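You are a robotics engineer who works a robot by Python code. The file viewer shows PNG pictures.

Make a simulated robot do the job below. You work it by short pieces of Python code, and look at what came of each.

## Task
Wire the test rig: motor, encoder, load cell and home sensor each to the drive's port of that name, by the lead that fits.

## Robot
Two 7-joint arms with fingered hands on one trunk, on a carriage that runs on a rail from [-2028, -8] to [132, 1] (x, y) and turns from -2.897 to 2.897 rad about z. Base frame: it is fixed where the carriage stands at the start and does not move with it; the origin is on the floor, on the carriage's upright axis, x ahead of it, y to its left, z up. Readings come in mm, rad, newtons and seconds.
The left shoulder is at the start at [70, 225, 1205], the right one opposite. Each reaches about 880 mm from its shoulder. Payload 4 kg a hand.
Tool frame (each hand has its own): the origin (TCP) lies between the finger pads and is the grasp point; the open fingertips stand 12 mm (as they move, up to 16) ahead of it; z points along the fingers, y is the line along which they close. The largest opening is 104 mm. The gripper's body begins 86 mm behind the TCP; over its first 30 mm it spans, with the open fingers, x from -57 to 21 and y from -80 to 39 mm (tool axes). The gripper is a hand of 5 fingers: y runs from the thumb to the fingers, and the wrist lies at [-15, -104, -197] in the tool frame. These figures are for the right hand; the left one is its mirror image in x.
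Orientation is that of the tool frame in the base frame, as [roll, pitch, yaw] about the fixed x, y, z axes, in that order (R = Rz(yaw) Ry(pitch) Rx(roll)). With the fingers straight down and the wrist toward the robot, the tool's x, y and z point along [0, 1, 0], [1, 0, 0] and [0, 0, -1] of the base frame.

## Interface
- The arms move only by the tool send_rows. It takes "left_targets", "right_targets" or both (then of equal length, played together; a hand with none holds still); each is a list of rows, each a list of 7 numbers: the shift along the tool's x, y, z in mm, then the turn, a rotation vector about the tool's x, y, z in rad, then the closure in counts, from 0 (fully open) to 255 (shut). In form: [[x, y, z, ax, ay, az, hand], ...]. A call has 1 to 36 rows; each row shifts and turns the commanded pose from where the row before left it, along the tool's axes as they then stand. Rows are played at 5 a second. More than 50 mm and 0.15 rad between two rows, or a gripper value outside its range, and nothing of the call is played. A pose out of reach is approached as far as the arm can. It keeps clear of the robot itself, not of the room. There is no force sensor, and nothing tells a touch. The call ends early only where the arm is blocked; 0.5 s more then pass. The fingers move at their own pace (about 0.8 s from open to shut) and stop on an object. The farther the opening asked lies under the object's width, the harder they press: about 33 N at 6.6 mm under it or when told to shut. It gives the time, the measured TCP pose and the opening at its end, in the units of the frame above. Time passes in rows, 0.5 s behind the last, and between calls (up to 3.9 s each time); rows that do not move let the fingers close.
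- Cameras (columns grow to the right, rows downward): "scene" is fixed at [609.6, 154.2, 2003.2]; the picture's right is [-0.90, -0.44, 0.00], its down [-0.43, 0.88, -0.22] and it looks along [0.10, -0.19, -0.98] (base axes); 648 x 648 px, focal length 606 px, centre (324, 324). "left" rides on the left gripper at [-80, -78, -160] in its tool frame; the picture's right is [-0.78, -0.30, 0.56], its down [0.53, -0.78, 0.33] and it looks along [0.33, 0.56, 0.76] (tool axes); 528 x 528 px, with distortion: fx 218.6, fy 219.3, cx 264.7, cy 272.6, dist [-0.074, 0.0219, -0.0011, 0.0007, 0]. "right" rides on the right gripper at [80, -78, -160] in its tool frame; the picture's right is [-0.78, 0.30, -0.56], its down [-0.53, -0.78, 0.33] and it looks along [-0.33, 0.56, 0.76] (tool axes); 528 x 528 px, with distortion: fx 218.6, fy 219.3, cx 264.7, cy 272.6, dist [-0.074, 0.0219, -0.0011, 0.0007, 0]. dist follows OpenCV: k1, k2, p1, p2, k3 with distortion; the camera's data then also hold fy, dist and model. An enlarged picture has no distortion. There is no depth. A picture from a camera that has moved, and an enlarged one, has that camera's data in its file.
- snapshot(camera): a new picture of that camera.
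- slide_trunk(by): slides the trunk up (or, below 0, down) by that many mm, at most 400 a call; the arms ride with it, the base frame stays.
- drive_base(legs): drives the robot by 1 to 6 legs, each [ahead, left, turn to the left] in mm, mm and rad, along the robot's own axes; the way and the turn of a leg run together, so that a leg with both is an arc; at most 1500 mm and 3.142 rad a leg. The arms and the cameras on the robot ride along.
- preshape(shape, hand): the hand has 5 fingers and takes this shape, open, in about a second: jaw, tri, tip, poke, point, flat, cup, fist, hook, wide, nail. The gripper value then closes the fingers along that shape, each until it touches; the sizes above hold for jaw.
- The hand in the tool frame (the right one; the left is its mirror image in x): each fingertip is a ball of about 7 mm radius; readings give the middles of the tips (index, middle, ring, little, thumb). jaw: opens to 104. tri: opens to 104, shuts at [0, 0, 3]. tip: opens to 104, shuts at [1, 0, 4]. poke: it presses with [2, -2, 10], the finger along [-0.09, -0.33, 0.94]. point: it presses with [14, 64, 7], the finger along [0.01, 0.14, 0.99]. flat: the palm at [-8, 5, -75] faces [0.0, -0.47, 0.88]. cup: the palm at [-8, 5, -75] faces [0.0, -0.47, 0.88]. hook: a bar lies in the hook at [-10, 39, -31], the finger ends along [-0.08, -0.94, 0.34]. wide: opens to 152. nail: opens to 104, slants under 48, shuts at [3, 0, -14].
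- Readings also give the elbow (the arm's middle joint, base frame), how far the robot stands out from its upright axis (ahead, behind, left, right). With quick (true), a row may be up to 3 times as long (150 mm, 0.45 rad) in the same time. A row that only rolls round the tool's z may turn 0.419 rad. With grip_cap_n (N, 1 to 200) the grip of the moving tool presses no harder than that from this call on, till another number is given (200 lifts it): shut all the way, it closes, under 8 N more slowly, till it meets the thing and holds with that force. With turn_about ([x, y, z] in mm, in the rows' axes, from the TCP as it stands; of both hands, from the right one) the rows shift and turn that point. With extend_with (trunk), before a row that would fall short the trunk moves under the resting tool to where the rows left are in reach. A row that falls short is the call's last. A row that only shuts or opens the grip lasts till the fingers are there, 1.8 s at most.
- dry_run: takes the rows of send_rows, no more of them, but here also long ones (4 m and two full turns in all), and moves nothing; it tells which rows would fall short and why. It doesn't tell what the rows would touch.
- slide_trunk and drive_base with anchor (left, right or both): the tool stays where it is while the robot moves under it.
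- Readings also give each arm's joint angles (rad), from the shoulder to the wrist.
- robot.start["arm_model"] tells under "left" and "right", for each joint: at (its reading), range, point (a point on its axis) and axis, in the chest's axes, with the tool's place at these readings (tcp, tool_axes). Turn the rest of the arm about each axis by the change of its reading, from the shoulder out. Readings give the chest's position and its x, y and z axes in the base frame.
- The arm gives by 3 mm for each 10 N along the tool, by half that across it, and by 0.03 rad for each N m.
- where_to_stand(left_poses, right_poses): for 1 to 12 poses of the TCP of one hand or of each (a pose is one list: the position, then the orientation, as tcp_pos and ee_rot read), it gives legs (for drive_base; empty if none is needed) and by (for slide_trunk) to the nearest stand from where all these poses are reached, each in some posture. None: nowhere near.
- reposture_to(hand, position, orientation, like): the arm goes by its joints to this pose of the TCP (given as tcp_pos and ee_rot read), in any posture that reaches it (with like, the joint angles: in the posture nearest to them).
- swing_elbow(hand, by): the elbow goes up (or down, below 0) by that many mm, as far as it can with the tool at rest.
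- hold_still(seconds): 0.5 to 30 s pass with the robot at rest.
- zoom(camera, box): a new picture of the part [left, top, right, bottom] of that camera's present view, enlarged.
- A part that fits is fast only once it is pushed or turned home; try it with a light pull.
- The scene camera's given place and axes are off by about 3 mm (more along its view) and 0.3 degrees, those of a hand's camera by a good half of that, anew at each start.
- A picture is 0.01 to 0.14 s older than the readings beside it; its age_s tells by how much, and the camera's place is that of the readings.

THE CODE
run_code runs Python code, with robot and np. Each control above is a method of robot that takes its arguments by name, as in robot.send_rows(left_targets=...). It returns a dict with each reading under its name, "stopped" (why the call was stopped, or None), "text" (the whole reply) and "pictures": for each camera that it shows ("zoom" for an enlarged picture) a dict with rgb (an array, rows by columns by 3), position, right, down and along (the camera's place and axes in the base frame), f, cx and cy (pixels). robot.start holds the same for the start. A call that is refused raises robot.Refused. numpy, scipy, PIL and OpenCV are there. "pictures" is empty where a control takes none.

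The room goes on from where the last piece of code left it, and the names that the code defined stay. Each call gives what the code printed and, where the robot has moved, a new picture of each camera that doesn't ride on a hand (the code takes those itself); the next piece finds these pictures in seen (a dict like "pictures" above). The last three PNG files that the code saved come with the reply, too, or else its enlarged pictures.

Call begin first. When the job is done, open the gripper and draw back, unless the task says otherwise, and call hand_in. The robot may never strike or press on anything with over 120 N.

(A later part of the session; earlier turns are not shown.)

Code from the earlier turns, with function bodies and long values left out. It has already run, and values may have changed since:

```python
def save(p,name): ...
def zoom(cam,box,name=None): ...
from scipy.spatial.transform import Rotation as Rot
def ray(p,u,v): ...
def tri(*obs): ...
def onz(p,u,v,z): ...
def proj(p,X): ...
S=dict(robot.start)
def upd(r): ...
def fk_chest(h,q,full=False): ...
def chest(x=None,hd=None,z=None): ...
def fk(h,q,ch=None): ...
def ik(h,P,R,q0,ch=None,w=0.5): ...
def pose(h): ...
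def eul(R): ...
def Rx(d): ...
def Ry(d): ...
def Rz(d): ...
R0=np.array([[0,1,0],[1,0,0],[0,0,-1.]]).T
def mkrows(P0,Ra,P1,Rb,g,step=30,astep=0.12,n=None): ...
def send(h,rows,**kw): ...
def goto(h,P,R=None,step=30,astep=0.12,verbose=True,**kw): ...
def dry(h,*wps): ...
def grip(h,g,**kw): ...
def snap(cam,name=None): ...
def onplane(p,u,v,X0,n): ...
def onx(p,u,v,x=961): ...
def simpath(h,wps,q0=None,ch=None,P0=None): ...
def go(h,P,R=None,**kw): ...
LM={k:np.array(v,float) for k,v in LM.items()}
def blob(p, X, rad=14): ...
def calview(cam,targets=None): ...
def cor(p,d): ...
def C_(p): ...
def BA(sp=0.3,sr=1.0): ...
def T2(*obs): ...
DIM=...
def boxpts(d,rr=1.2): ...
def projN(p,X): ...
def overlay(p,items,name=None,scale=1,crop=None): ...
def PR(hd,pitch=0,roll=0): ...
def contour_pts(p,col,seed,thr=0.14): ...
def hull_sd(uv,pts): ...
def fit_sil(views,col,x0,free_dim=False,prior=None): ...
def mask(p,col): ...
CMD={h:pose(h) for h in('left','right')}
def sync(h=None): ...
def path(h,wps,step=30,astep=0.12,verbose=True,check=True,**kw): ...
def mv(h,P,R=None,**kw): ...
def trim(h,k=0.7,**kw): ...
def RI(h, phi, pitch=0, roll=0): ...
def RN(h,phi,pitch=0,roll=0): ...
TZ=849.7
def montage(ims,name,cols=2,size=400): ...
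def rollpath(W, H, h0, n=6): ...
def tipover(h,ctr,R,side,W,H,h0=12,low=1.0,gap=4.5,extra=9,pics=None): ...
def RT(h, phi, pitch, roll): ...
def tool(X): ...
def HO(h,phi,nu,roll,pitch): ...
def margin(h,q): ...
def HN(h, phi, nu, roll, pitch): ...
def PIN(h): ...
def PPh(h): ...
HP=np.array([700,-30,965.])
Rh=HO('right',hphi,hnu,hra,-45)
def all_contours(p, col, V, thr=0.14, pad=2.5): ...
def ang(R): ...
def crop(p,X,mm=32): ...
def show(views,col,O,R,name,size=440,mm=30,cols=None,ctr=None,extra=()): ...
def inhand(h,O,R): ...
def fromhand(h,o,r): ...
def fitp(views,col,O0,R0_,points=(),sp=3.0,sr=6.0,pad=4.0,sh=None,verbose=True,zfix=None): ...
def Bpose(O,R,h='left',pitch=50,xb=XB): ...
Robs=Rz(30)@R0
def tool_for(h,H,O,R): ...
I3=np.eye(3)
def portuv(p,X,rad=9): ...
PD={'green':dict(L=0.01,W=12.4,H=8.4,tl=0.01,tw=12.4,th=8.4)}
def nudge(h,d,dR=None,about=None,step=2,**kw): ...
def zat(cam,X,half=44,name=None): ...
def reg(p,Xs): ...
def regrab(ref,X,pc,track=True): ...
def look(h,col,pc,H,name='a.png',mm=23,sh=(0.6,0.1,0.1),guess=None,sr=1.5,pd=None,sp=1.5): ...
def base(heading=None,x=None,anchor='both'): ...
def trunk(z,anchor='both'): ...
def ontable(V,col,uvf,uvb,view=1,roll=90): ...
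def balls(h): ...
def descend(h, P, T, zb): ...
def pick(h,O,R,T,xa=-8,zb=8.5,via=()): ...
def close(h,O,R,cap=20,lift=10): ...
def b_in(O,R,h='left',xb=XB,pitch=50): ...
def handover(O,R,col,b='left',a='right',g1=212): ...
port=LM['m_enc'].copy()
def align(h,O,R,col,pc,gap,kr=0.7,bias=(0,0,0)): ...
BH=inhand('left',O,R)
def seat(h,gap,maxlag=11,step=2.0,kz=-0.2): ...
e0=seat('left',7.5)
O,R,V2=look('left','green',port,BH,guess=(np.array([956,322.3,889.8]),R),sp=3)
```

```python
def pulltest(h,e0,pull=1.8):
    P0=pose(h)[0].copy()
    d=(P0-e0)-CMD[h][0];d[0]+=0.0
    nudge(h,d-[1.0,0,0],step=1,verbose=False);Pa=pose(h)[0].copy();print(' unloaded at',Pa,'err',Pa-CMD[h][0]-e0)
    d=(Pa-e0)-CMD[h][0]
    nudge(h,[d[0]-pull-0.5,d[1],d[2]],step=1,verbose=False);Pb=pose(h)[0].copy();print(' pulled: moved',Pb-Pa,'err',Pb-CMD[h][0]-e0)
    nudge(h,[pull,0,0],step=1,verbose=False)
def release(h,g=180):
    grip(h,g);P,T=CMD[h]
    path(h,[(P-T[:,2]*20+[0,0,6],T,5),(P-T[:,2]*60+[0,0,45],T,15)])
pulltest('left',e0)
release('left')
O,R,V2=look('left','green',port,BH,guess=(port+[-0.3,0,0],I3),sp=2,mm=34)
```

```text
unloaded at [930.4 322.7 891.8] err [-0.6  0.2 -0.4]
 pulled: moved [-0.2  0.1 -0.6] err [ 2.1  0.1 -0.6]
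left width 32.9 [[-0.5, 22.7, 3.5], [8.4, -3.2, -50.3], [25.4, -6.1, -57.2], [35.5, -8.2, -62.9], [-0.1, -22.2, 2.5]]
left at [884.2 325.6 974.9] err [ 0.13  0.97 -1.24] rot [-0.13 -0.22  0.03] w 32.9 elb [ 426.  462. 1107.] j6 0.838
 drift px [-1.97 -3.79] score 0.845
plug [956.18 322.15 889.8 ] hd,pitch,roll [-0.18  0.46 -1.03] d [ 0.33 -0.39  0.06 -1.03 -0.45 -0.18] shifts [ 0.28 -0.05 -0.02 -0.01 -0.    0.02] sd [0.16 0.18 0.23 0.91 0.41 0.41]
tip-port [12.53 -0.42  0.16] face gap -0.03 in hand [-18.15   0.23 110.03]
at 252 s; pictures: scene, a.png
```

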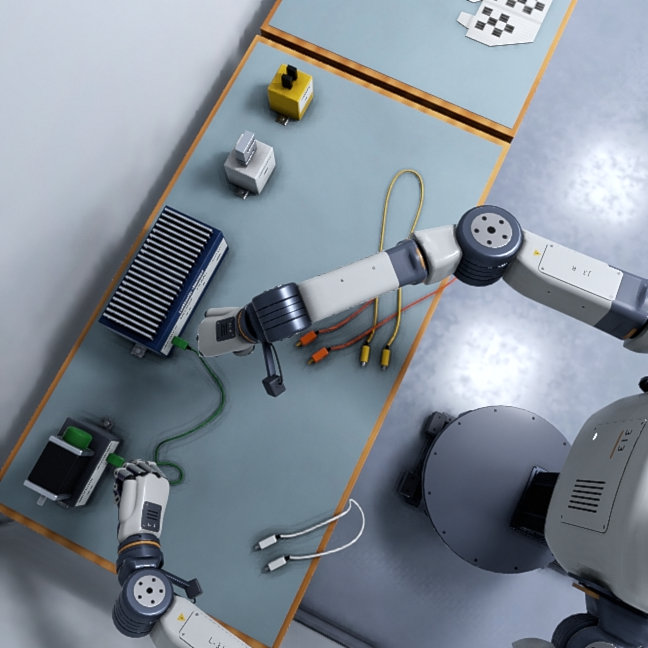

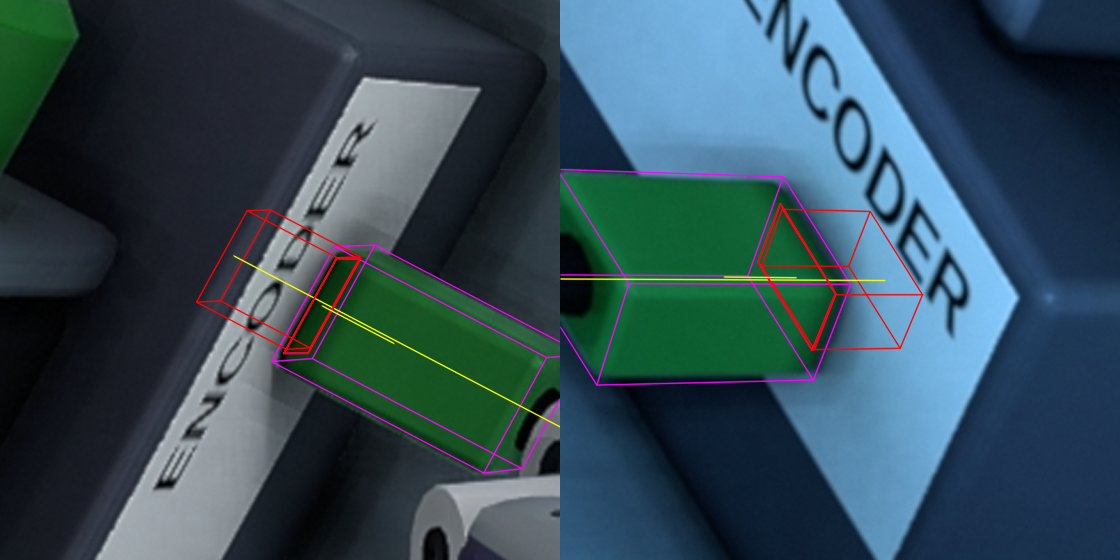

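```python
path('right',[([800,20,1020],Robs),([700,-120,1000],Rz(-15)@R0)])
Tp=HN('left',-10,0,0,50)
wl=[([870,260,1030],None),([820,130,1120],Tp),([720,110,1240],Tp)]
s=simpath('left',[(w[0],CMD['left'][1] if w[1] is None else w[1]) for w in wl]);print(s)
path('left',wl[:2])
path('left',wl[2:]);print(S['left_joint angles'],S['stands out'])
```

```text
right at [ 700.7 -120.   998.9] err [ 0.7  0.  -1.1] rot [ 0.14 -0.13 -0.06] w 32.0 elb [ 480. -402. 1155.] j6 -1.642
{'err': np.float64(0.0), 'elb_ymax': 468, 'elb_zmin': 1117, 'wr_ymax': 403, 'elb': array([ 418.88,  463.24, 1239.01]), 'q': array([ 1.89,  0.83, -1.33,  1.7 , -1.28,  0.97,  2.05])}
left at [ 820.6  132.3 1120.1] err [0.6 2.3 0.1] rot [-0.21  0.02  0.24] w 32.9 elb [ 451.  441. 1178.] j6 0.824
left at [ 719.1  112.2 1239.6] err [-0.9  2.2 -0.4] rot [-0.21  0.02  0.24] w 32.9 elb [ 413.  465. 1243.] j6 0.96
[1.89, 0.834, -1.339, 1.709, -1.283, 0.96, 2.054] [630.0, 2368.0, 537.0, 472.0]
at 259 s; pictures: scene
```

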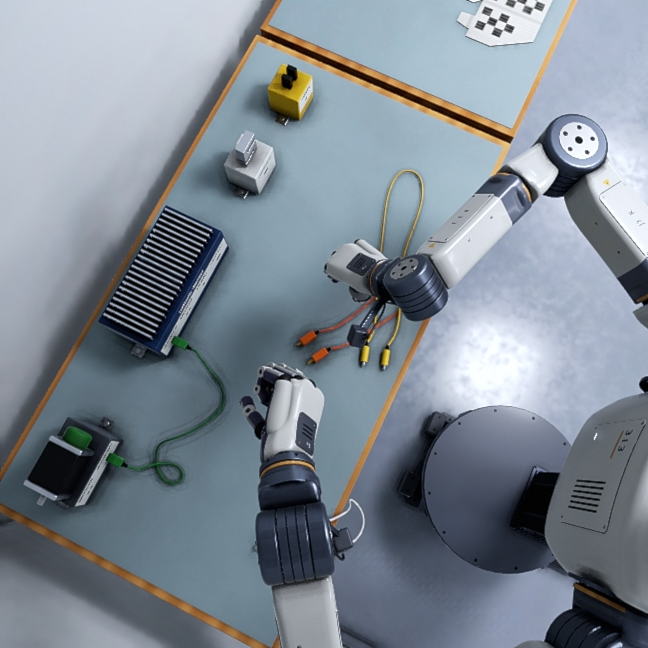

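```python
V=[zat('right',[720,-20,860],44),zat('scene',[720,-20,860],54)]
zo=TZ+10.75
O1,R1,V2=fitp(V,'orange',[741,-20,zo],PR(60.4,0,-90),sr=[0.3,4,0.3],zfix=zo)
O2,R2,V3=fitp(V,'orange',[706,0,zo],PR(60.4,0,-90),sr=[0.3,4,0.3],zfix=zo)
show(V2,'orange',O1,R1,'a.png',mm=50,extra=[(O2,R2,DIM['orange'])],ctr=[718,-22,860])
base(17)
ph=ang(R1)[0];Ta=RT('right',ph,-45,0)
s=simpath('right',[(O1+[0,0,50],Ta),(O1,Ta),(O1+[0,0,70],Ta),(HP,Rh)]);print(s,margin('right',s['q']))
s=simpath('right',[(O1+[0,0,50],Ta),(O1,Ta)]);print(s,margin('right',s['q']))
```

```text
plug [741.04 -19.95 860.45] hd,pitch,roll [ 60.45  -0.03 -89.93] d [ 0.04  0.05 -0.    0.07 -0.05  0.03] shifts [-0.08  0.18 -0.13 -0.14] sd [0.57 0.51 0.2  0.23 0.33 0.27]
plug [706.39  -0.55 860.44] hd,pitch,roll [ 60.41   0.   -90.1 ] d [ 0.39 -0.55 -0.01 -0.1  -0.01 -0.  ] shifts [-0.15  0.08 -0.06 -0.12] sd [0.55 0.5  0.2  0.22 0.33 0.27]
base [114.8, 3.0, 0.296] chest [119.8, 1.8, 1161.8] elbows [377.8, 440.1, 1254.1] [510.3, -413.6, 1155.3] tcp [718.7, 112.7, 1239.5] [700.4, -117.0, 999.5]
{'err': np.float64(0.0), 'elb_ymax': -120, 'elb_zmin': 1120, 'wr_ymax': 144, 'elb': array([ 520.72, -398.37, 1120.25]), 'q': array([ 1.35,  0.99, -1.42,  1.46,  2.18, -1.33,  1.67])} [1.62 1.4  1.15 1.05 0.68 0.68 1.33]
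{'err': np.float64(0.0), 'elb_ymax': -120, 'elb_zmin': 1139, 'wr_ymax': 144, 'elb': array([ 583.79, -119.79, 1139.05]), 'q': array([ 1.53,  0.13, -2.04,  1.05,  1.19, -1.92,  1.44])} [1.44 0.53 0.53 1.01 1.68 0.08 1.56]
at 261 s; pictures: scene, a.png
```

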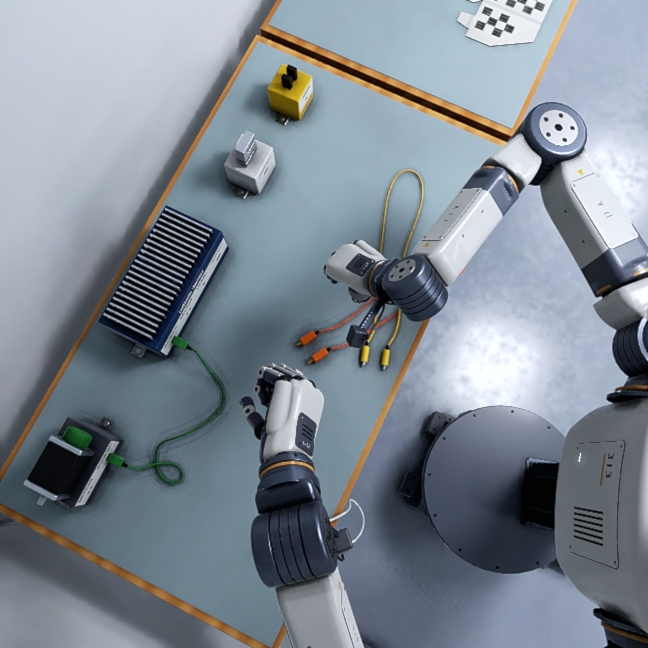

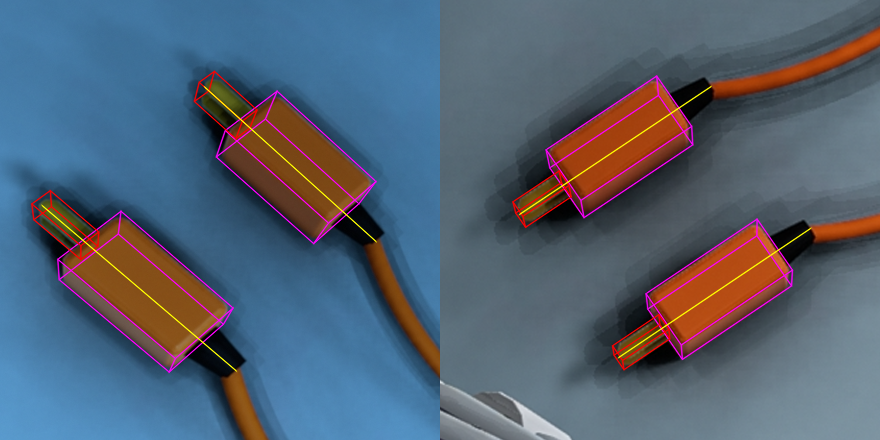

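```python
trunk(1215)
Ta=RT('right',ph,-42,0)
s=simpath('right',[(O1+[0,0,50],Ta),(O1,Ta)]);print(s,margin('right',s['q']))
grip('right',190)
P=pick('right',O1,R1,Ta,xa=-7.5,zb=10.8)
V=[zat('right',O1,44),zat('scene',O1,54)];show(V,'orange',O1,R1,'a.png',mm=36)
```

```text
chest [119.5, 0.7, 1211.9] elbows [373.5, 452.7, 1283.1] [507.9, -413.7, 1187.4]
{'err': np.float64(0.0), 'elb_ymax': -129, 'elb_zmin': 1139, 'wr_ymax': 137, 'elb': array([ 577.78, -128.88, 1138.96]), 'q': array([ 1.37,  0.15, -1.88,  1.  ,  0.98, -1.91,  1.45])} [1.59 0.55 0.68 0.97 1.88 0.1  1.55]
right width 25.5 [[0.5, 20.0, 4.0], [-9.4, -4.5, -47.2], [-25.2, -7.3, -55.2], [-36.2, -9.5, -61.5], [-0.3, -21.2, 2.4]]
right at [737.6 -24.9 887.5] err [-0.46  0.3   1.88] rot [0.16 0.04 0.02] w 25.4 elb [ 584. -138. 1167.] j6 -1.904
  ball heights [12.95 14.75] err [ 0.34  0.1  -0.62]
  ball heights [12.45 14.25] err [ 0.64 -0.4   0.18]
  ball heights [11.65 13.45] err [ 0.74 -2.3   0.68]
  ball heights [11.05 12.85] err [-0.46 -1.5   1.38]
  ball heights [ 9.15 10.95] err [-0.46 -0.6   0.4 ]
ball mid in plug frame [-8.85  0.7   0.71]
at 270 s; pictures: scene, a.png
```

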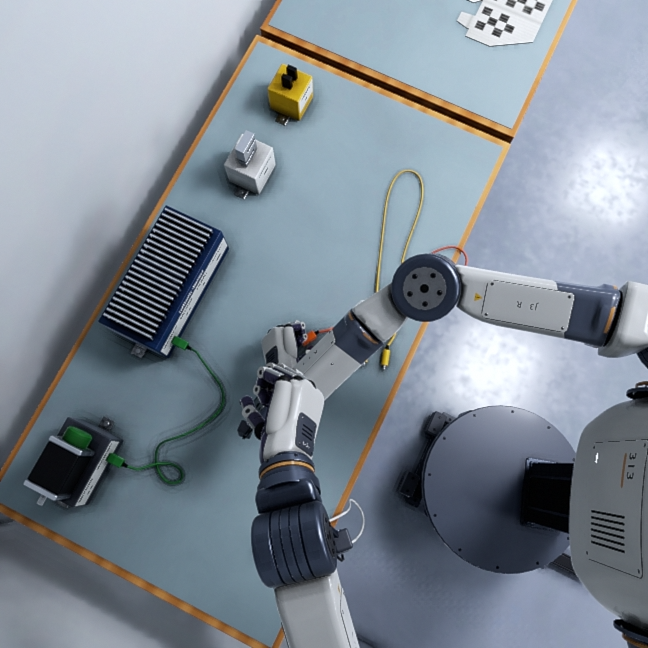

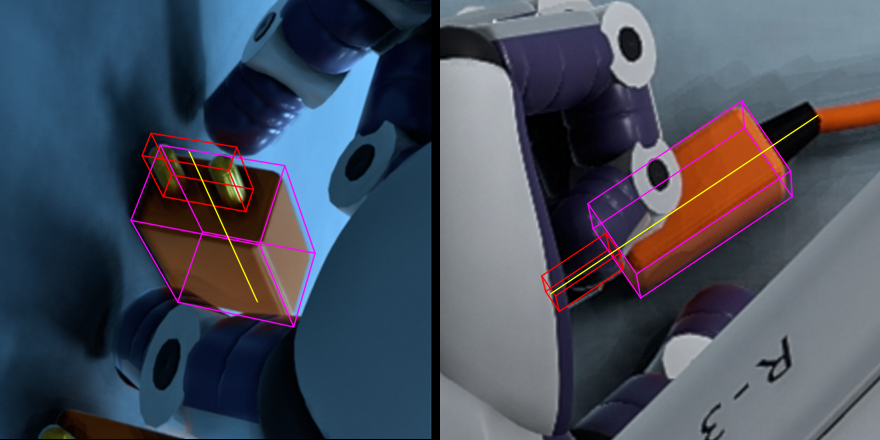

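```python
nudge('right',R1@[1.2,0,0]+[0,0,0.5],step=1,verbose=False)
AH=close('right',O1,R1,cap=22)
HO_O=np.array([712,-30,965.]);HO_R=PR(-15,10,-5)
Pa,Ta=tool_for('right',AH,HO_O,HO_R)
P0,T0=CMD['right']
Pm,Tm=tool_for('right',AH,[720,-50,950],PR(30,5,-50))
wa=[(P0+[0,-5,35],T0,10),(Pm,Tm),(Pa,Ta)]
s=simpath('right',[w[:2] for w in wa]);print(s,margin('right',s['q']))
path('right',wa,step=20,astep=0.08)
O,R=fromhand('right',*AH)
V=[zat('scene',O,54),zat('right',O,44)]
O,R,V2=fitp(V,'orange',O,R,sh=[1,0.5],sp=1.5,sr=3);show(V2,'orange',O,R,'a.png',mm=32);AH=inhand('right',O,R)
```

```text
right width 7.3 [[0.6, 9.8, 4.2], [-9.2, -3.8, -53.5], [-25.1, -7.5, -62.2], [-35.7, -8.0, -68.5], [0.2, -11.2, 2.5]]
right at [739.2 -24.6 873.4] err [ 0.54 -0.45  1.1 ] rot [ 0.11 -0.04  0.04] w 7.3 elb [ 584. -135. 1157.] j6 -1.888
[[0.6, 9.8, 4.2], [-8.2, -3.7, -59.4], [-24.8, -5.7, -65.4], [-36.9, -6.6, -69.7], [0.2, -11.2, 2.5]]
{'err': np.float64(0.0), 'elb_ymax': -139, 'elb_zmin': 1128, 'wr_ymax': 130, 'elb': array([ 511.91, -394.89, 1128.38]), 'q': array([ 1.09,  0.96, -1.2 ,  1.43,  2.04, -1.29,  1.66])} [1.88 1.36 1.36 1.09 0.82 0.71 1.34]
right at [708.6 -30.8 963.8] err [ 1.5  -0.15  0.15] rot [0.22 0.16 0.09] w 7.2 elb [ 514. -396. 1148.] j6 -1.241
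plug [711.59 -31.21 964.06] hd,pitch,roll [-15.75  10.59  -5.24] d [-1.91 -1.07 -1.08 -0.56 -0.73 -0.87] shifts [-0.   -0.25  0.16  0.12] sd [0.59 0.55 0.65 0.65 0.92 0.41]
at 281 s; pictures: scene, a.png
```

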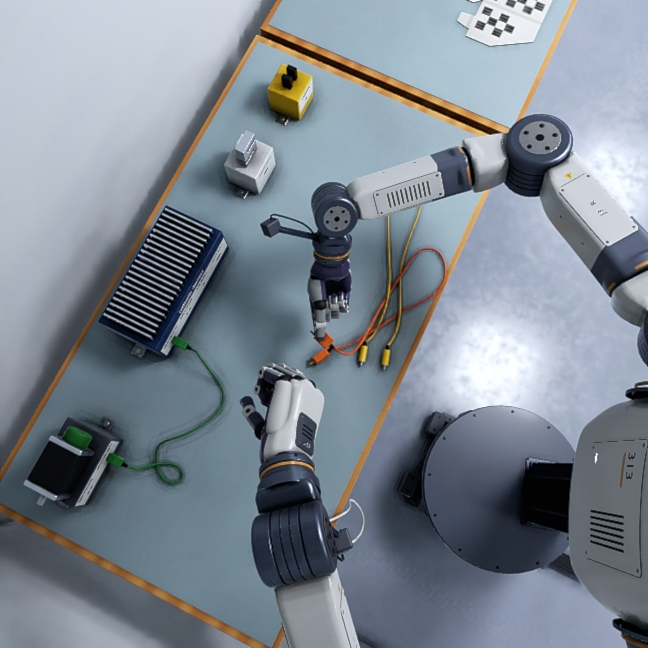

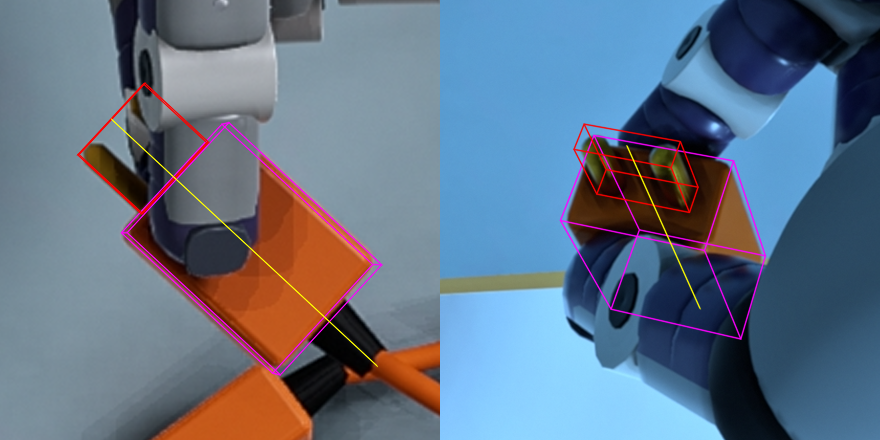

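```python
base(0)
grip('left',165)
O,R=fromhand('right',*AH)
Pb,Tb=Bpose(O,R)
wb=[([640,60,1100],Tb),(Pb-Tb[:,2]*90+[0,20,10],Tb),(Pb-Tb[:,2]*35,Tb,12)]
s=simpath('left',[w[:2] for w in wb]+[(Pb,Tb)]);print(s,margin('left',s['q']))
path('left',wb);trim('left');print(S['left_joint angles'])
O,R=fromhand('right',*AH)
V=[zat('left',O,44),zat('scene',O,54),zat('right',O,44)]
O,R,V2=fitp(V,'orange',O,R,sh=[0.5,1,0.6],sp=1.5,sr=3)
show(V2,'orange',O,R,'a.png',mm=34)
```

```text
base [120.0, 2.6, 0.0] chest [120.1, 2.0, 1218.4] elbows [409.6, 482.8, 1274.6] [489.3, -359.4, 1131.4] tcp [718.1, 114.4, 1240.2] [706.7, -28.9, 964.4]
left width 37.7 [[0.0, 24.6, 3.9], [7.4, -3.6, -47.7], [25.0, -7.6, -56.1], [35.7, -8.1, -62.3], [0.4, -25.6, 1.6]]
{'err': np.float64(0.0), 'elb_ymax': 507, 'elb_zmin': 1081, 'wr_ymax': 234, 'elb': array([ 431.26,  424.68, 1081.99]), 'q': array([ 1.04,  0.68, -1.41,  1.91, -2.52,  0.35,  2.51])} [1.92 1.08 1.15 0.6  0.35 1.66 0.49]
Traceback (most recent call last):
  File "code80", line 8, in <module>
    path('left',wb);trim('left');print(S['left_joint angles'])
    ~~~~^^^^^^^^^^^
  File "code21", line 13, in path
    if s['err']>3 or s['elb_ymax']>505 or s['wr_ymax']>510 or s['elb_zmin']<960: raise Exception('unsafe/unreachable %s'%s)
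                                                                                 ^^^^^^^^^^^^^^^^^^^^^^^^^^^^^^^^^^^^^^^^^^
Exception: unsafe/unreachable {'err': np.float64(0.0), 'elb_ymax': 507, 'elb_zmin': 1082, 'wr_ymax': 234, 'elb': array([ 416.23,  441.47, 1081.64]), 'q': array([ 1.01,  0.74, -1.37,  2.04, -2.55,  0.42,  2.55])}
at 285 s; pictures: scene
```

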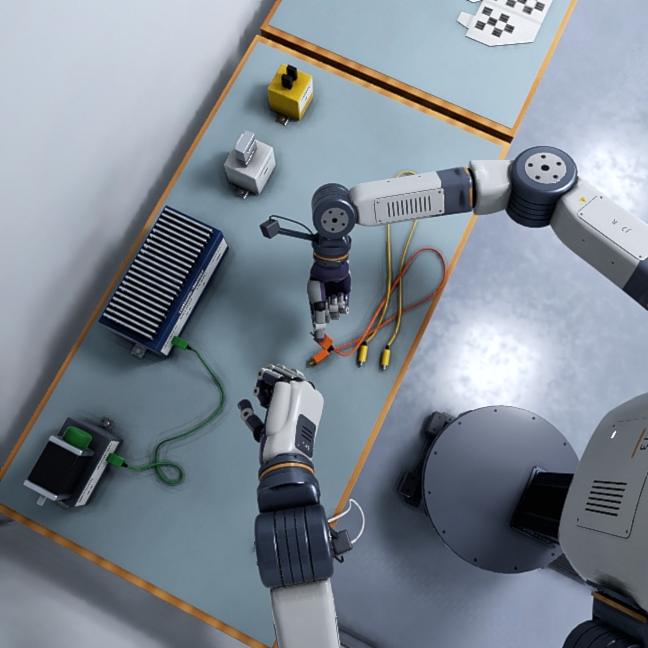

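```python
wb=[([700,10,1190],Tb),([630,0,1080],Tb),(Pb-Tb[:,2]*85+[0,8,8],Tb),(Pb-Tb[:,2]*35,Tb,12)]
s=simpath('left',[w[:2] for w in wb]+[(Pb,Tb)]);print(s,margin('left',s['q']))
path('left',wb[:2]);path('left',wb[2:]);trim('left');print(S['left_joint angles'])
O,R=fromhand('right',*AH)
V=[zat('left',O,44),zat('scene',O,54),zat('right',O,44)]
O,R,V2=fitp(V,'orange',O,R,sh=[0.5,1,0.6],sp=1.5,sr=3)
show(V2,'orange',O,R,'a.png',mm=34)
```

```text
{'err': np.float64(0.0), 'elb_ymax': 472, 'elb_zmin': 1090, 'wr_ymax': 205, 'elb': array([ 434.88,  425.61, 1090.04]), 'q': array([ 1.08,  0.68, -1.46,  1.91, -2.57,  0.33,  2.58])} [1.89 1.08 1.11 0.6  0.3  1.68 0.42]
left at [ 630.9    1.5 1077.7] err [ 0.9  1.5 -2.3] rot [-0.14 -0.14  0.12] w 38.0 elb [ 419.  464. 1148.] j6 0.55
left at [659.  -12.3 978.8] err [ 1.11  1.68 -0.89] rot [-0.09  0.02  0.17] w 38.0 elb [ 403.  435. 1061.] j6 0.454
left at [658.4 -13.8 979.2] err [ 0.51  0.18 -0.49] rot [-0.09  0.02  0.17] w 38.0 elb [ 404.  437. 1060.] j6 0.461
[0.908, 0.721, -1.248, 2.035, -2.461, 0.461, 2.391]
plug [712.2  -28.86 964.18] hd,pitch,roll [-15.39  10.24  -5.07] d [ 2.51  2.25 -0.09  0.52  0.43  0.36] shifts [-0.26  0.9   0.63  0.07  0.71 -0.41] sd [0.5  0.45 0.41 0.51 0.52 0.35]
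at 290 s; pictures: scene, a.png
```

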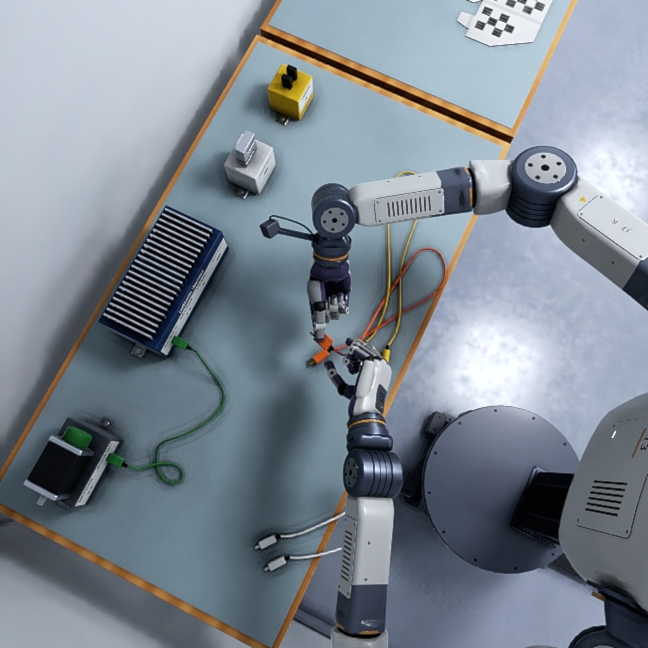

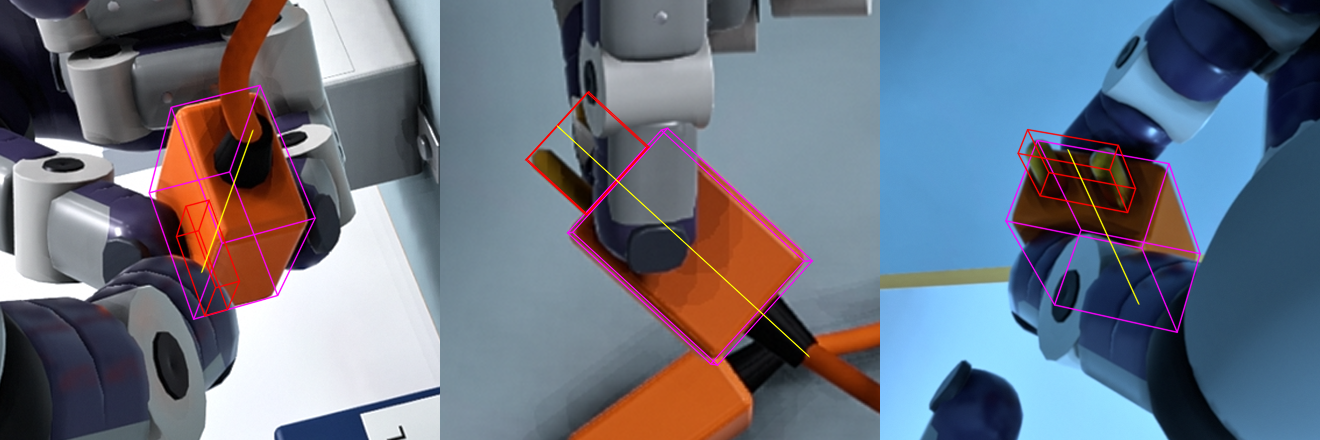

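```python
b_in(O,R,xb=-22.5);print(S['right_tcp_pos'])
V=[zat('left',O,44),zat('scene',O,54),zat('right',O,44)]
O,R,V2=fitp(V,'orange',O,R,sh=[0.5,1,0.6],sp=1,sr=1.5)
print(R.T@(balls('left')-O).T)
show(V2,'orange',O,R,'a.png',mm=34)
```

```text
left at [687.9 -21.7 962.9] err [-0.74  0.41  0.23] rot [ 0.28 -0.02 -0.36] w 38.0 elb [ 422.  422. 1064.] j6 0.408
 ball mid err (plug frame) [-0.42  0.65  1.66]
 ball mid err (plug frame) [0.35 0.13 0.15]
[706.7, -30.7, 964.0]
plug [712.61 -29.13 964.7 ] hd,pitch,roll [-15.44   9.96  -4.98] d [ 0.41 -0.27  0.53  0.09  0.28 -0.02] shifts [-0.39  0.47  0.59  0.37  0.7  -0.49] sd [0.46 0.44 0.39 0.44 0.37 0.37]
[[-22.12 -23.3 ]
 [-24.8   25.41]
 [ -1.33   0.56]]
at 293 s; pictures: scene, a.png
```

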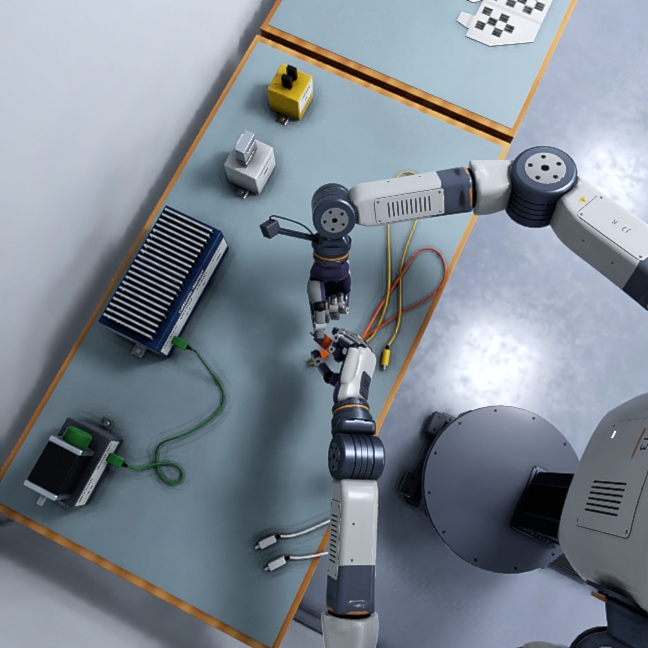

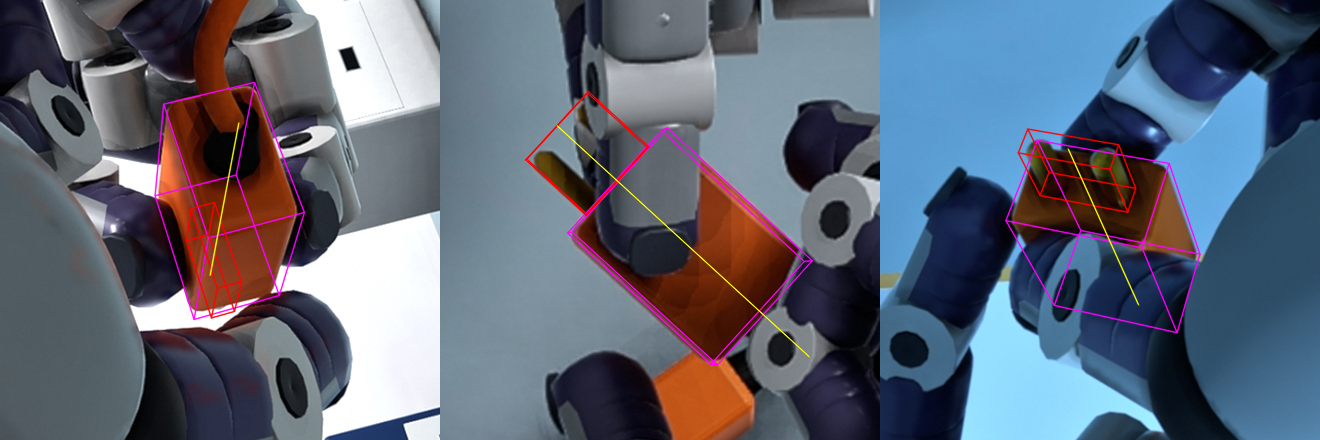

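```python
BH=handover(O,R,'orange',g1=196)
```

```text
left width 21.8 [[0.4, 15.9, 2.9], [7.4, -3.6, -51.8], [25.1, -7.0, -59.4], [35.4, -7.8, -65.5], [0.1, -17.2, 2.5]]
left width 18.2 [[0.3, 15.4, 2.2], [7.8, -3.0, -57.8], [24.6, -5.3, -64.8], [37.3, -6.1, -70.0], [-0.1, -14.8, 1.6]]
right width 33.6 [[1.1, 24.3, 3.5], [-8.5, -4.1, -46.9], [-25.0, -7.3, -56.6], [-36.7, -9.2, -62.9], [0.2, -24.8, 2.5]]
B tips [[  0.3  15.4   2.2]
 [ -0.1 -14.8   1.6]] 17.9
right at [735.9 -87.9 974.9] err [ 1.12 -1.58 -1.31] rot [0.13 0.26 0.19] w 33.6 elb [ 489. -360. 1139.] j6 -1.511
plug [712.17 -29.18 964.97] hd,pitch,roll [-14.12   9.2   -3.84] d [-0.34  0.4   0.45  1.24  0.64  1.35] shifts [0.   0.16 0.4  0.42 0.56 0.11] sd [0.56 0.57 0.37 0.45 0.42 0.53]
in hand [15.22 -0.08 19.25] [ 1.71 -0.71  1.17]
at 299 s; pictures: scene, a.png
```

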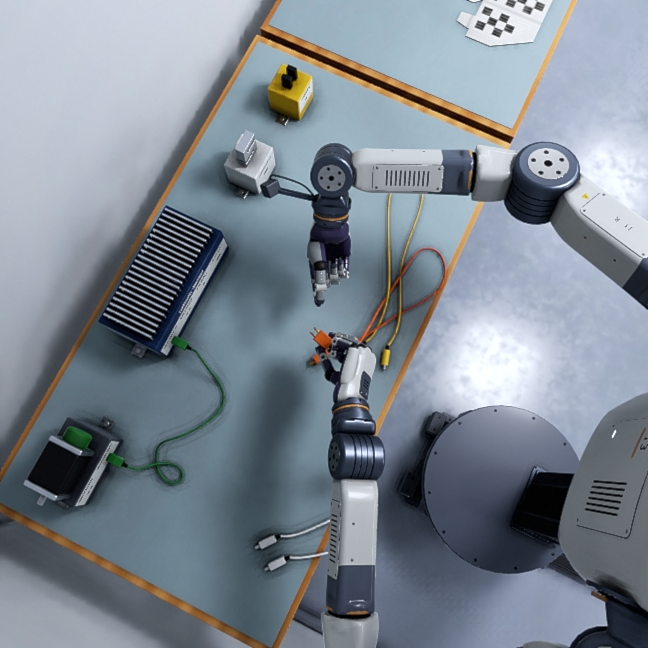

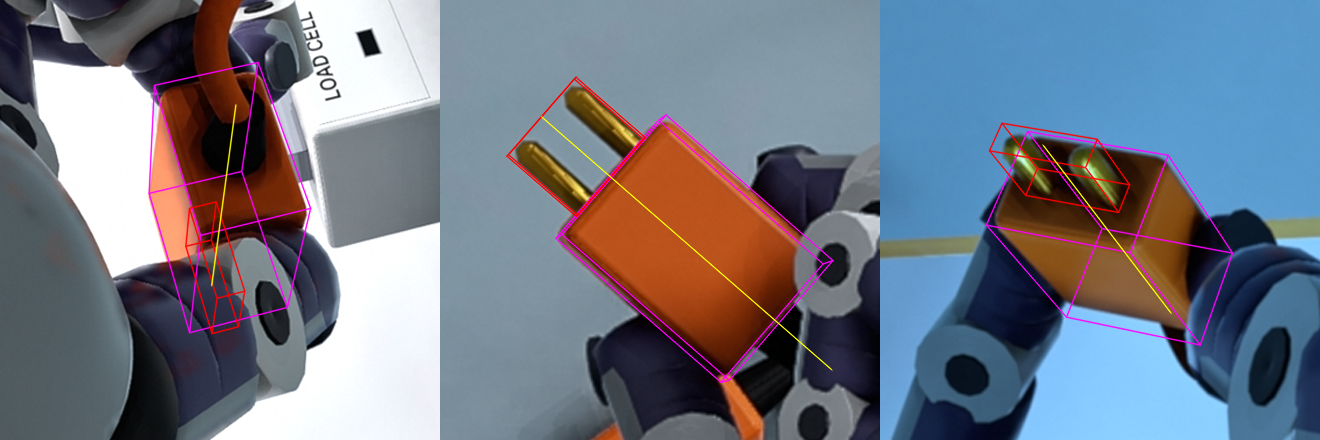

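```python
DIM['orange'].update(tl=12.0,tw=13.7,th=3.7)
PD['orange']=dict(L=0.01,W=14.2,H=4.2,tl=0.01,tw=14.2,th=4.2)
ports=[LM['d_m1'],LM['d_m2']];port=np.mean(ports,0)
path('right',[([720,-190,1010],HO('right',35,10,60,-30)),([790,-220,990],Robs),([850,-230,990],Robs)],step=25,astep=0.1)
trunk(1175)
wps=[tool_for('left',BH,[850,0,965],PR(-8,5)),tool_for('left',BH,[905,20,935],I3),tool_for('left',BH,port+[-27,0,0],I3)+(8,)]
s=simpath('left',[w[:2] for w in wps]);print(s,margin('left',s['q']))
path('left',wps,step=20,astep=0.08);trim('left');print(S['left_joint angles'])
path('right',[([870,-215,925],Robs)],step=15)
O,R=fromhand('left',*BH)
REF=[reg(zat('scene',O,54),ports),reg(zat('right',O,44),ports)]
O,R,V2=look('left','orange',port,BH,mm=28)
```

```text
right at [ 849.5 -230.3  990.1] err [-0.5 -0.3  0.1] rot [-0.07  0.   -0.02] w 33.6 elb [ 471. -415. 1185.] j6 -0.935
chest [119.1, 1.3, 1177.0] elbows [431.5, 422.1, 1046.0] [470.4, -416.7, 1165.2]
{'err': np.float64(0.0), 'elb_ymax': 413, 'elb_zmin': 1058, 'wr_ymax': 137, 'elb': array([ 497.13,  309.52, 1058.1 ]), 'q': array([ 1.19,  0.3 , -1.29,  0.97, -1.61,  0.47,  1.64])} [1.78 0.7  1.27 0.94 1.25 1.54 1.36]
left at [905.7  23.6 888.6] err [ 0.77 -1.63 -1.63] rot [-0.4  -0.27  0.05] w 17.9 elb [ 501.  311. 1065.] j6 0.426
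left at [904.7  25.1 889.7] err [-0.23 -0.13 -0.53] rot [ 0.11 -0.15  0.21] w 17.9 elb [ 502.  314. 1063.] j6 0.433
[1.218, 0.314, -1.365, 0.977, -1.562, 0.433, 1.655]
right at [ 870.1 -215.   923.9] err [ 0.1  0.  -1.1] rot [-0.07  0.   -0.02] w 33.6 elb [ 484. -387. 1132.] j6 -0.897
 reg scene [-0.04 -0.12] mm; area mm2 5.6
 reg scene [-0.06 -0.07] mm; area mm2 5.5
 reg right [0.76 1.14] mm; area mm2 14.0
 reg right [0.7  1.06] mm; area mm2 14.0
 drift px [0. 0.] score 1.0
plug [928.84  25.79 888.27] hd,pitch,roll [0.57 2.48 0.66] d [-0.49  1.52 -1.05  0.63 -2.44  0.52] shifts [ 0.94  0.41  0.05  0.01  0.04 -0.03] sd [0.12 0.13 0.16 0.52 0.4  0.51]
tip-port [-15.63   1.34  -1.04] face gap 27.62 in hand [14.09 -1.61 19.48]
at 312 s; pictures: scene, a.png
```

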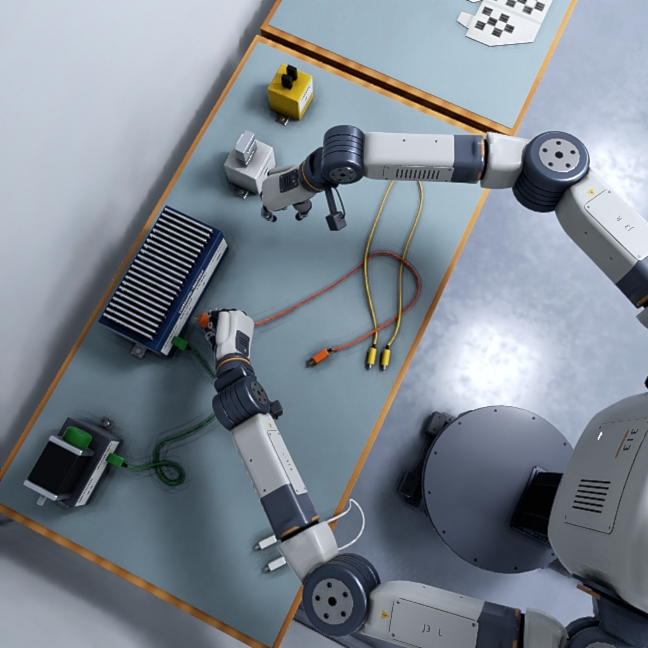

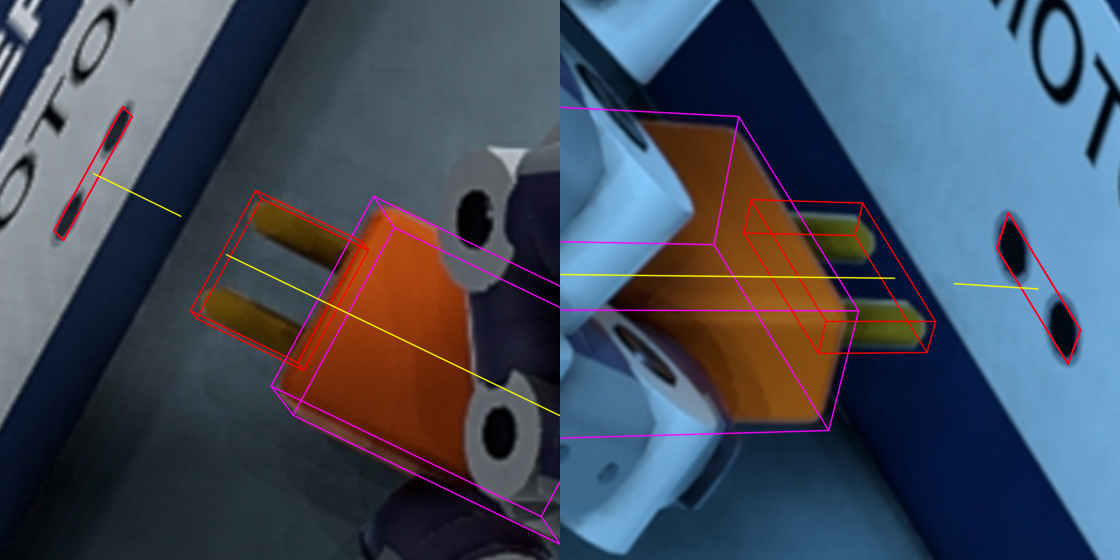

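```python
BH=inhand('left',O,R)
align('left',O,R,'orange',port,3,kr=0.8)
O,R,V2=look('left','orange',port,BH,mm=22)
```

```text
left at [917.   24.5 891.3] err [-0.63  0.29 -1.22] rot [ 0.18 -0.01  0.05] w 17.9 elb [ 506.  293. 1065.] j6 0.51
 drift px [1.55 1.75] score 0.982
plug [940.82  24.53 890.  ] hd,pitch,roll [-0.12 -1.7  -0.3 ] d [-0.16 -0.65  0.98 -0.57  2.17 -0.22] shifts [ 0.04  0.42  0.03 -0.    0.01 -0.01] sd [0.13 0.14 0.17 0.49 0.32 0.57]
tip-port [-3.64 -0.07 -0.19] face gap 15.64 in hand [14.73 -0.93 18.75]
at 314 s; pictures: scene, a.png
```

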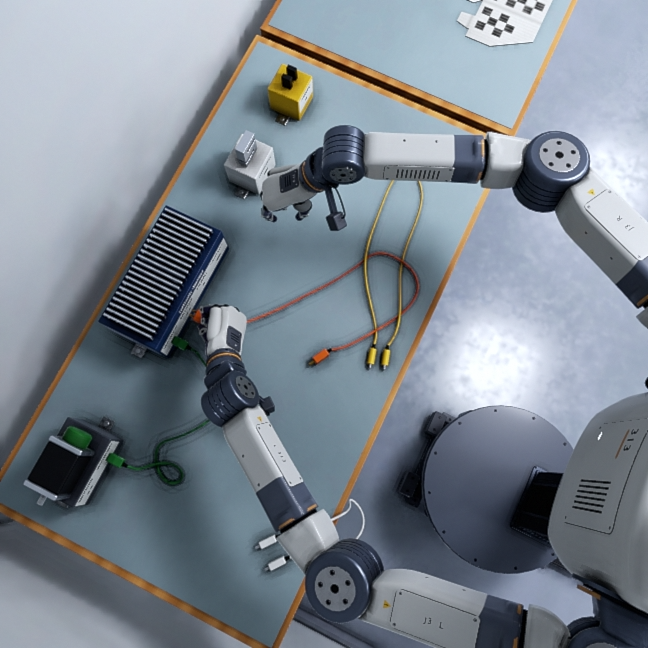

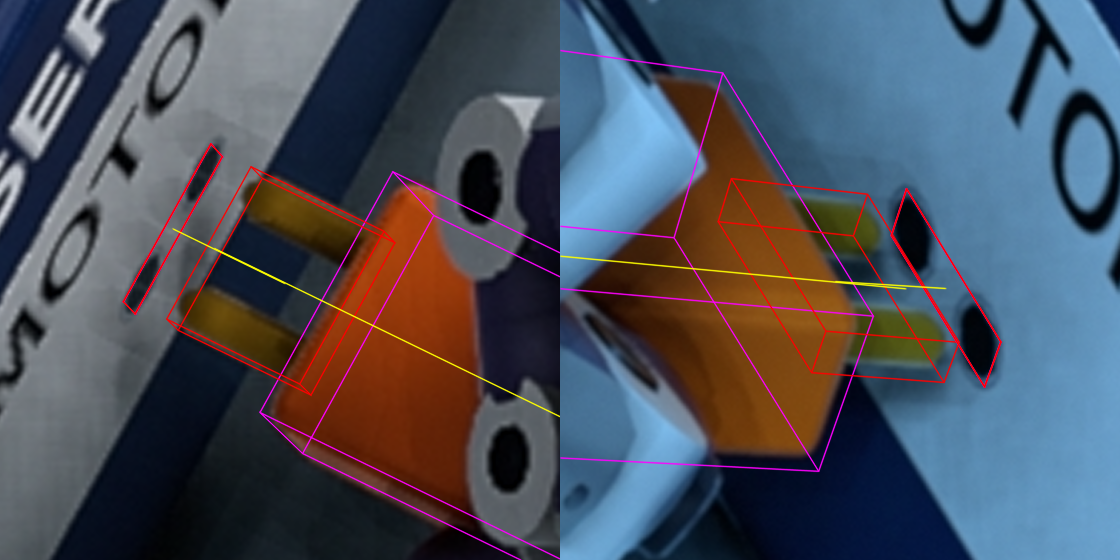

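```python
BH=inhand('left',O,R)
nudge('left',[1.5,0,0.3],PR(0,0.7,0),O+R@[12,0,0],step=1,verbose=False)
nudge('left',[6,0,0],step=1)
O,R,V2=look('left','orange',port,BH,mm=22);print(S['left_fingertips'][0],S['left_fingertips'][4])
```

```text
left at [924.   24.7 891.5] err [-1.1   0.49 -0.89] rot [-0.13  0.29  0.05] w 17.9 elb [ 504.  287. 1062.] j6 0.517
 drift px [2.26 3.24] score 0.985
plug [949.32  24.66 889.89] hd,pitch,roll [ 0.32 -2.09 -0.63] d [ 1.5  -0.06 -0.48 -0.04  0.79  0.46] shifts [ 0.94 -0.46  0.   -0.02  0.   -0.03] sd [0.31 0.19 0.2  0.55 0.33 0.81]
tip-port [ 4.86  0.15 -0.38] face gap 7.13 in hand [15.34 -0.94 20.19]
[0.3, 15.4, 2.2] [-1.1, -15.2, 2.4]
at 316 s; pictures: scene, a.png
```

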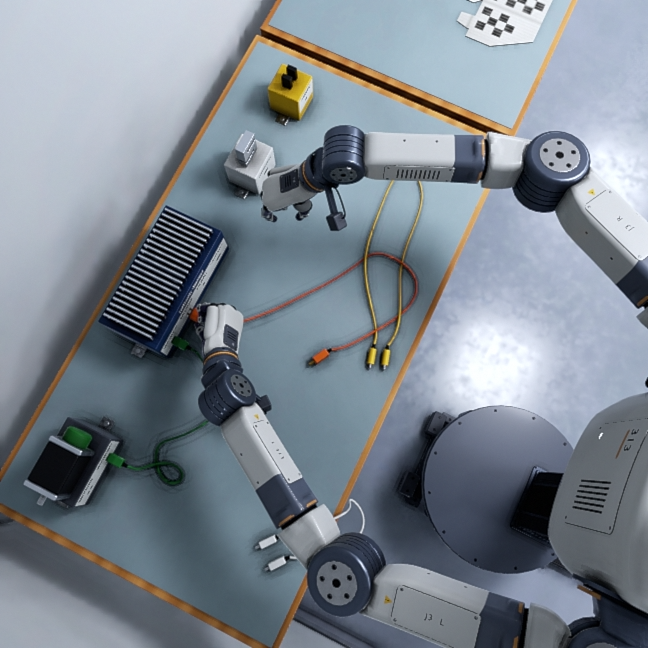

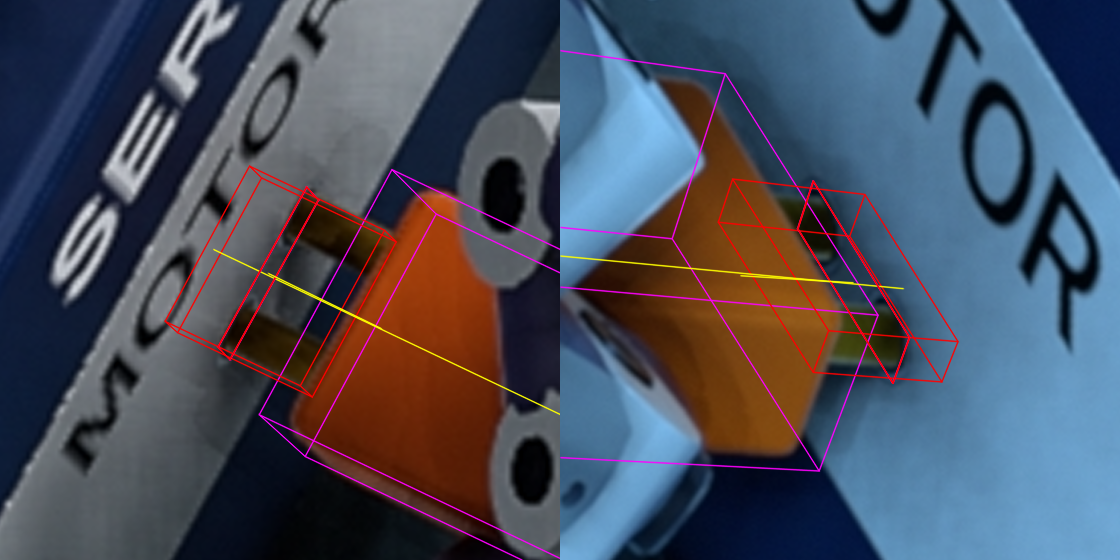

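```python
def plain(pc,name='a.png',mm=24,col=None):
    Vr=[regrab(r,pc,pc) for r in REF]
    show(Vr,col,pc if col else None,I3 if col else None,name,size=520,mm=mm,ctr=pc+[-6,0,0])
    return Vr
e0=seat('left',8.7)
plain(port,col='orange');print(S['left_fingertips'][0],S['left_fingertips'][4])
```

```text
adv 0.0 lag 0.0 dy 0.0 dz 0.0 w 17.9
 adv 0.7 lag 1.3 dy -0.3 dz 0.0 w 18.1
 adv 3.4 lag 0.6 dy -0.7 dz -0.6 w 18.2
 adv 4.0 lag 2.0 dy -0.3 dz 0.1 w 18.2
 adv 5.0 lag 3.0 dy -0.6 dz -1.4 w 18.2
 adv 8.1 lag 1.9 dy 0.3 dz 0.1 w 18.1
 adv 8.6 lag 3.4 dy -1.9 dz -0.6 w 18.1
 adv 9.1 lag 4.9 dy -2.2 dz -0.3 w 18.1
 drift px [5.26 9.12] score 0.808
[-1.1, 15.4, 2.7] [-1.1, -15.2, 2.4]
at 322 s; pictures: scene, a.png
```

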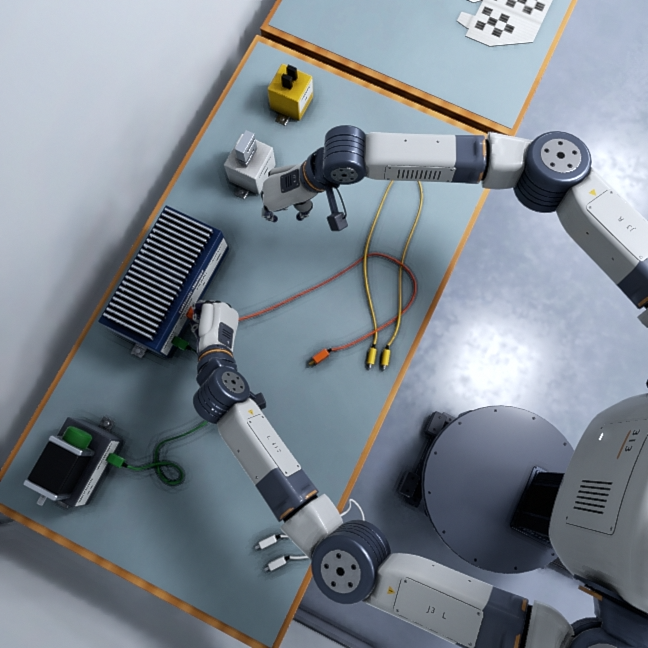

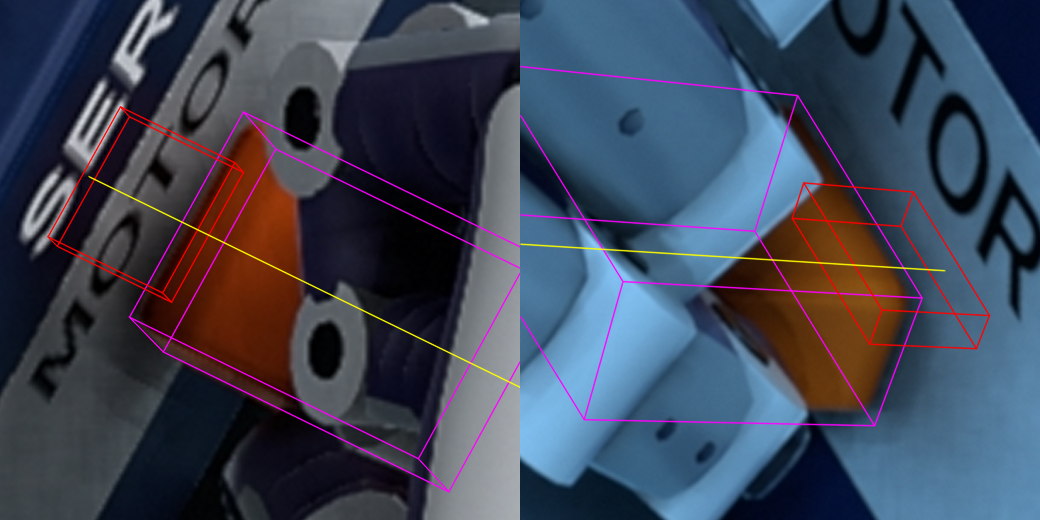

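```python
pulltest('left',e0)
release('left',172)
O,R,V2=look('left','orange',port,BH,guess=(port+[-0.3,0,0],I3),sp=2,mm=36)
```

```text
unloaded at [932.3  22.3 891. ] err [ 0.2 -0.2 -0.2]
 pulled: moved [ 0.2  1.4 -1.1] err [ 2.5  1.4 -1.1]
left width 33.1 [[0.0, 23.6, 3.7], [9.3, -3.4, -48.9], [25.3, -6.8, -55.5], [37.6, -7.0, -62.9], [0.7, -25.1, 2.7]]
left at [886.6  25.7 975.1] err [-0.76  1.01 -0.75] rot [-0.01  0.    0.12] w 33.1 elb [ 500.  342. 1113.] j6 0.536
 drift px [1.97 1.83] score 0.91
plug [956.54  24.52 889.46] hd,pitch,roll [ 0.26 -0.56 -0.31] d [ 0.38 -0.06 -0.37 -0.31  0.55  0.26] shifts [ 0.59  0.12  0.03 -0.01  0.01 -0.03] sd [0.13 0.14 0.17 0.5  0.34 0.33]
tip-port [12.08 -0.   -0.49] face gap -0.08 in hand [-19.6   -3.89 108.76]
at 329 s; pictures: scene, a.png
```

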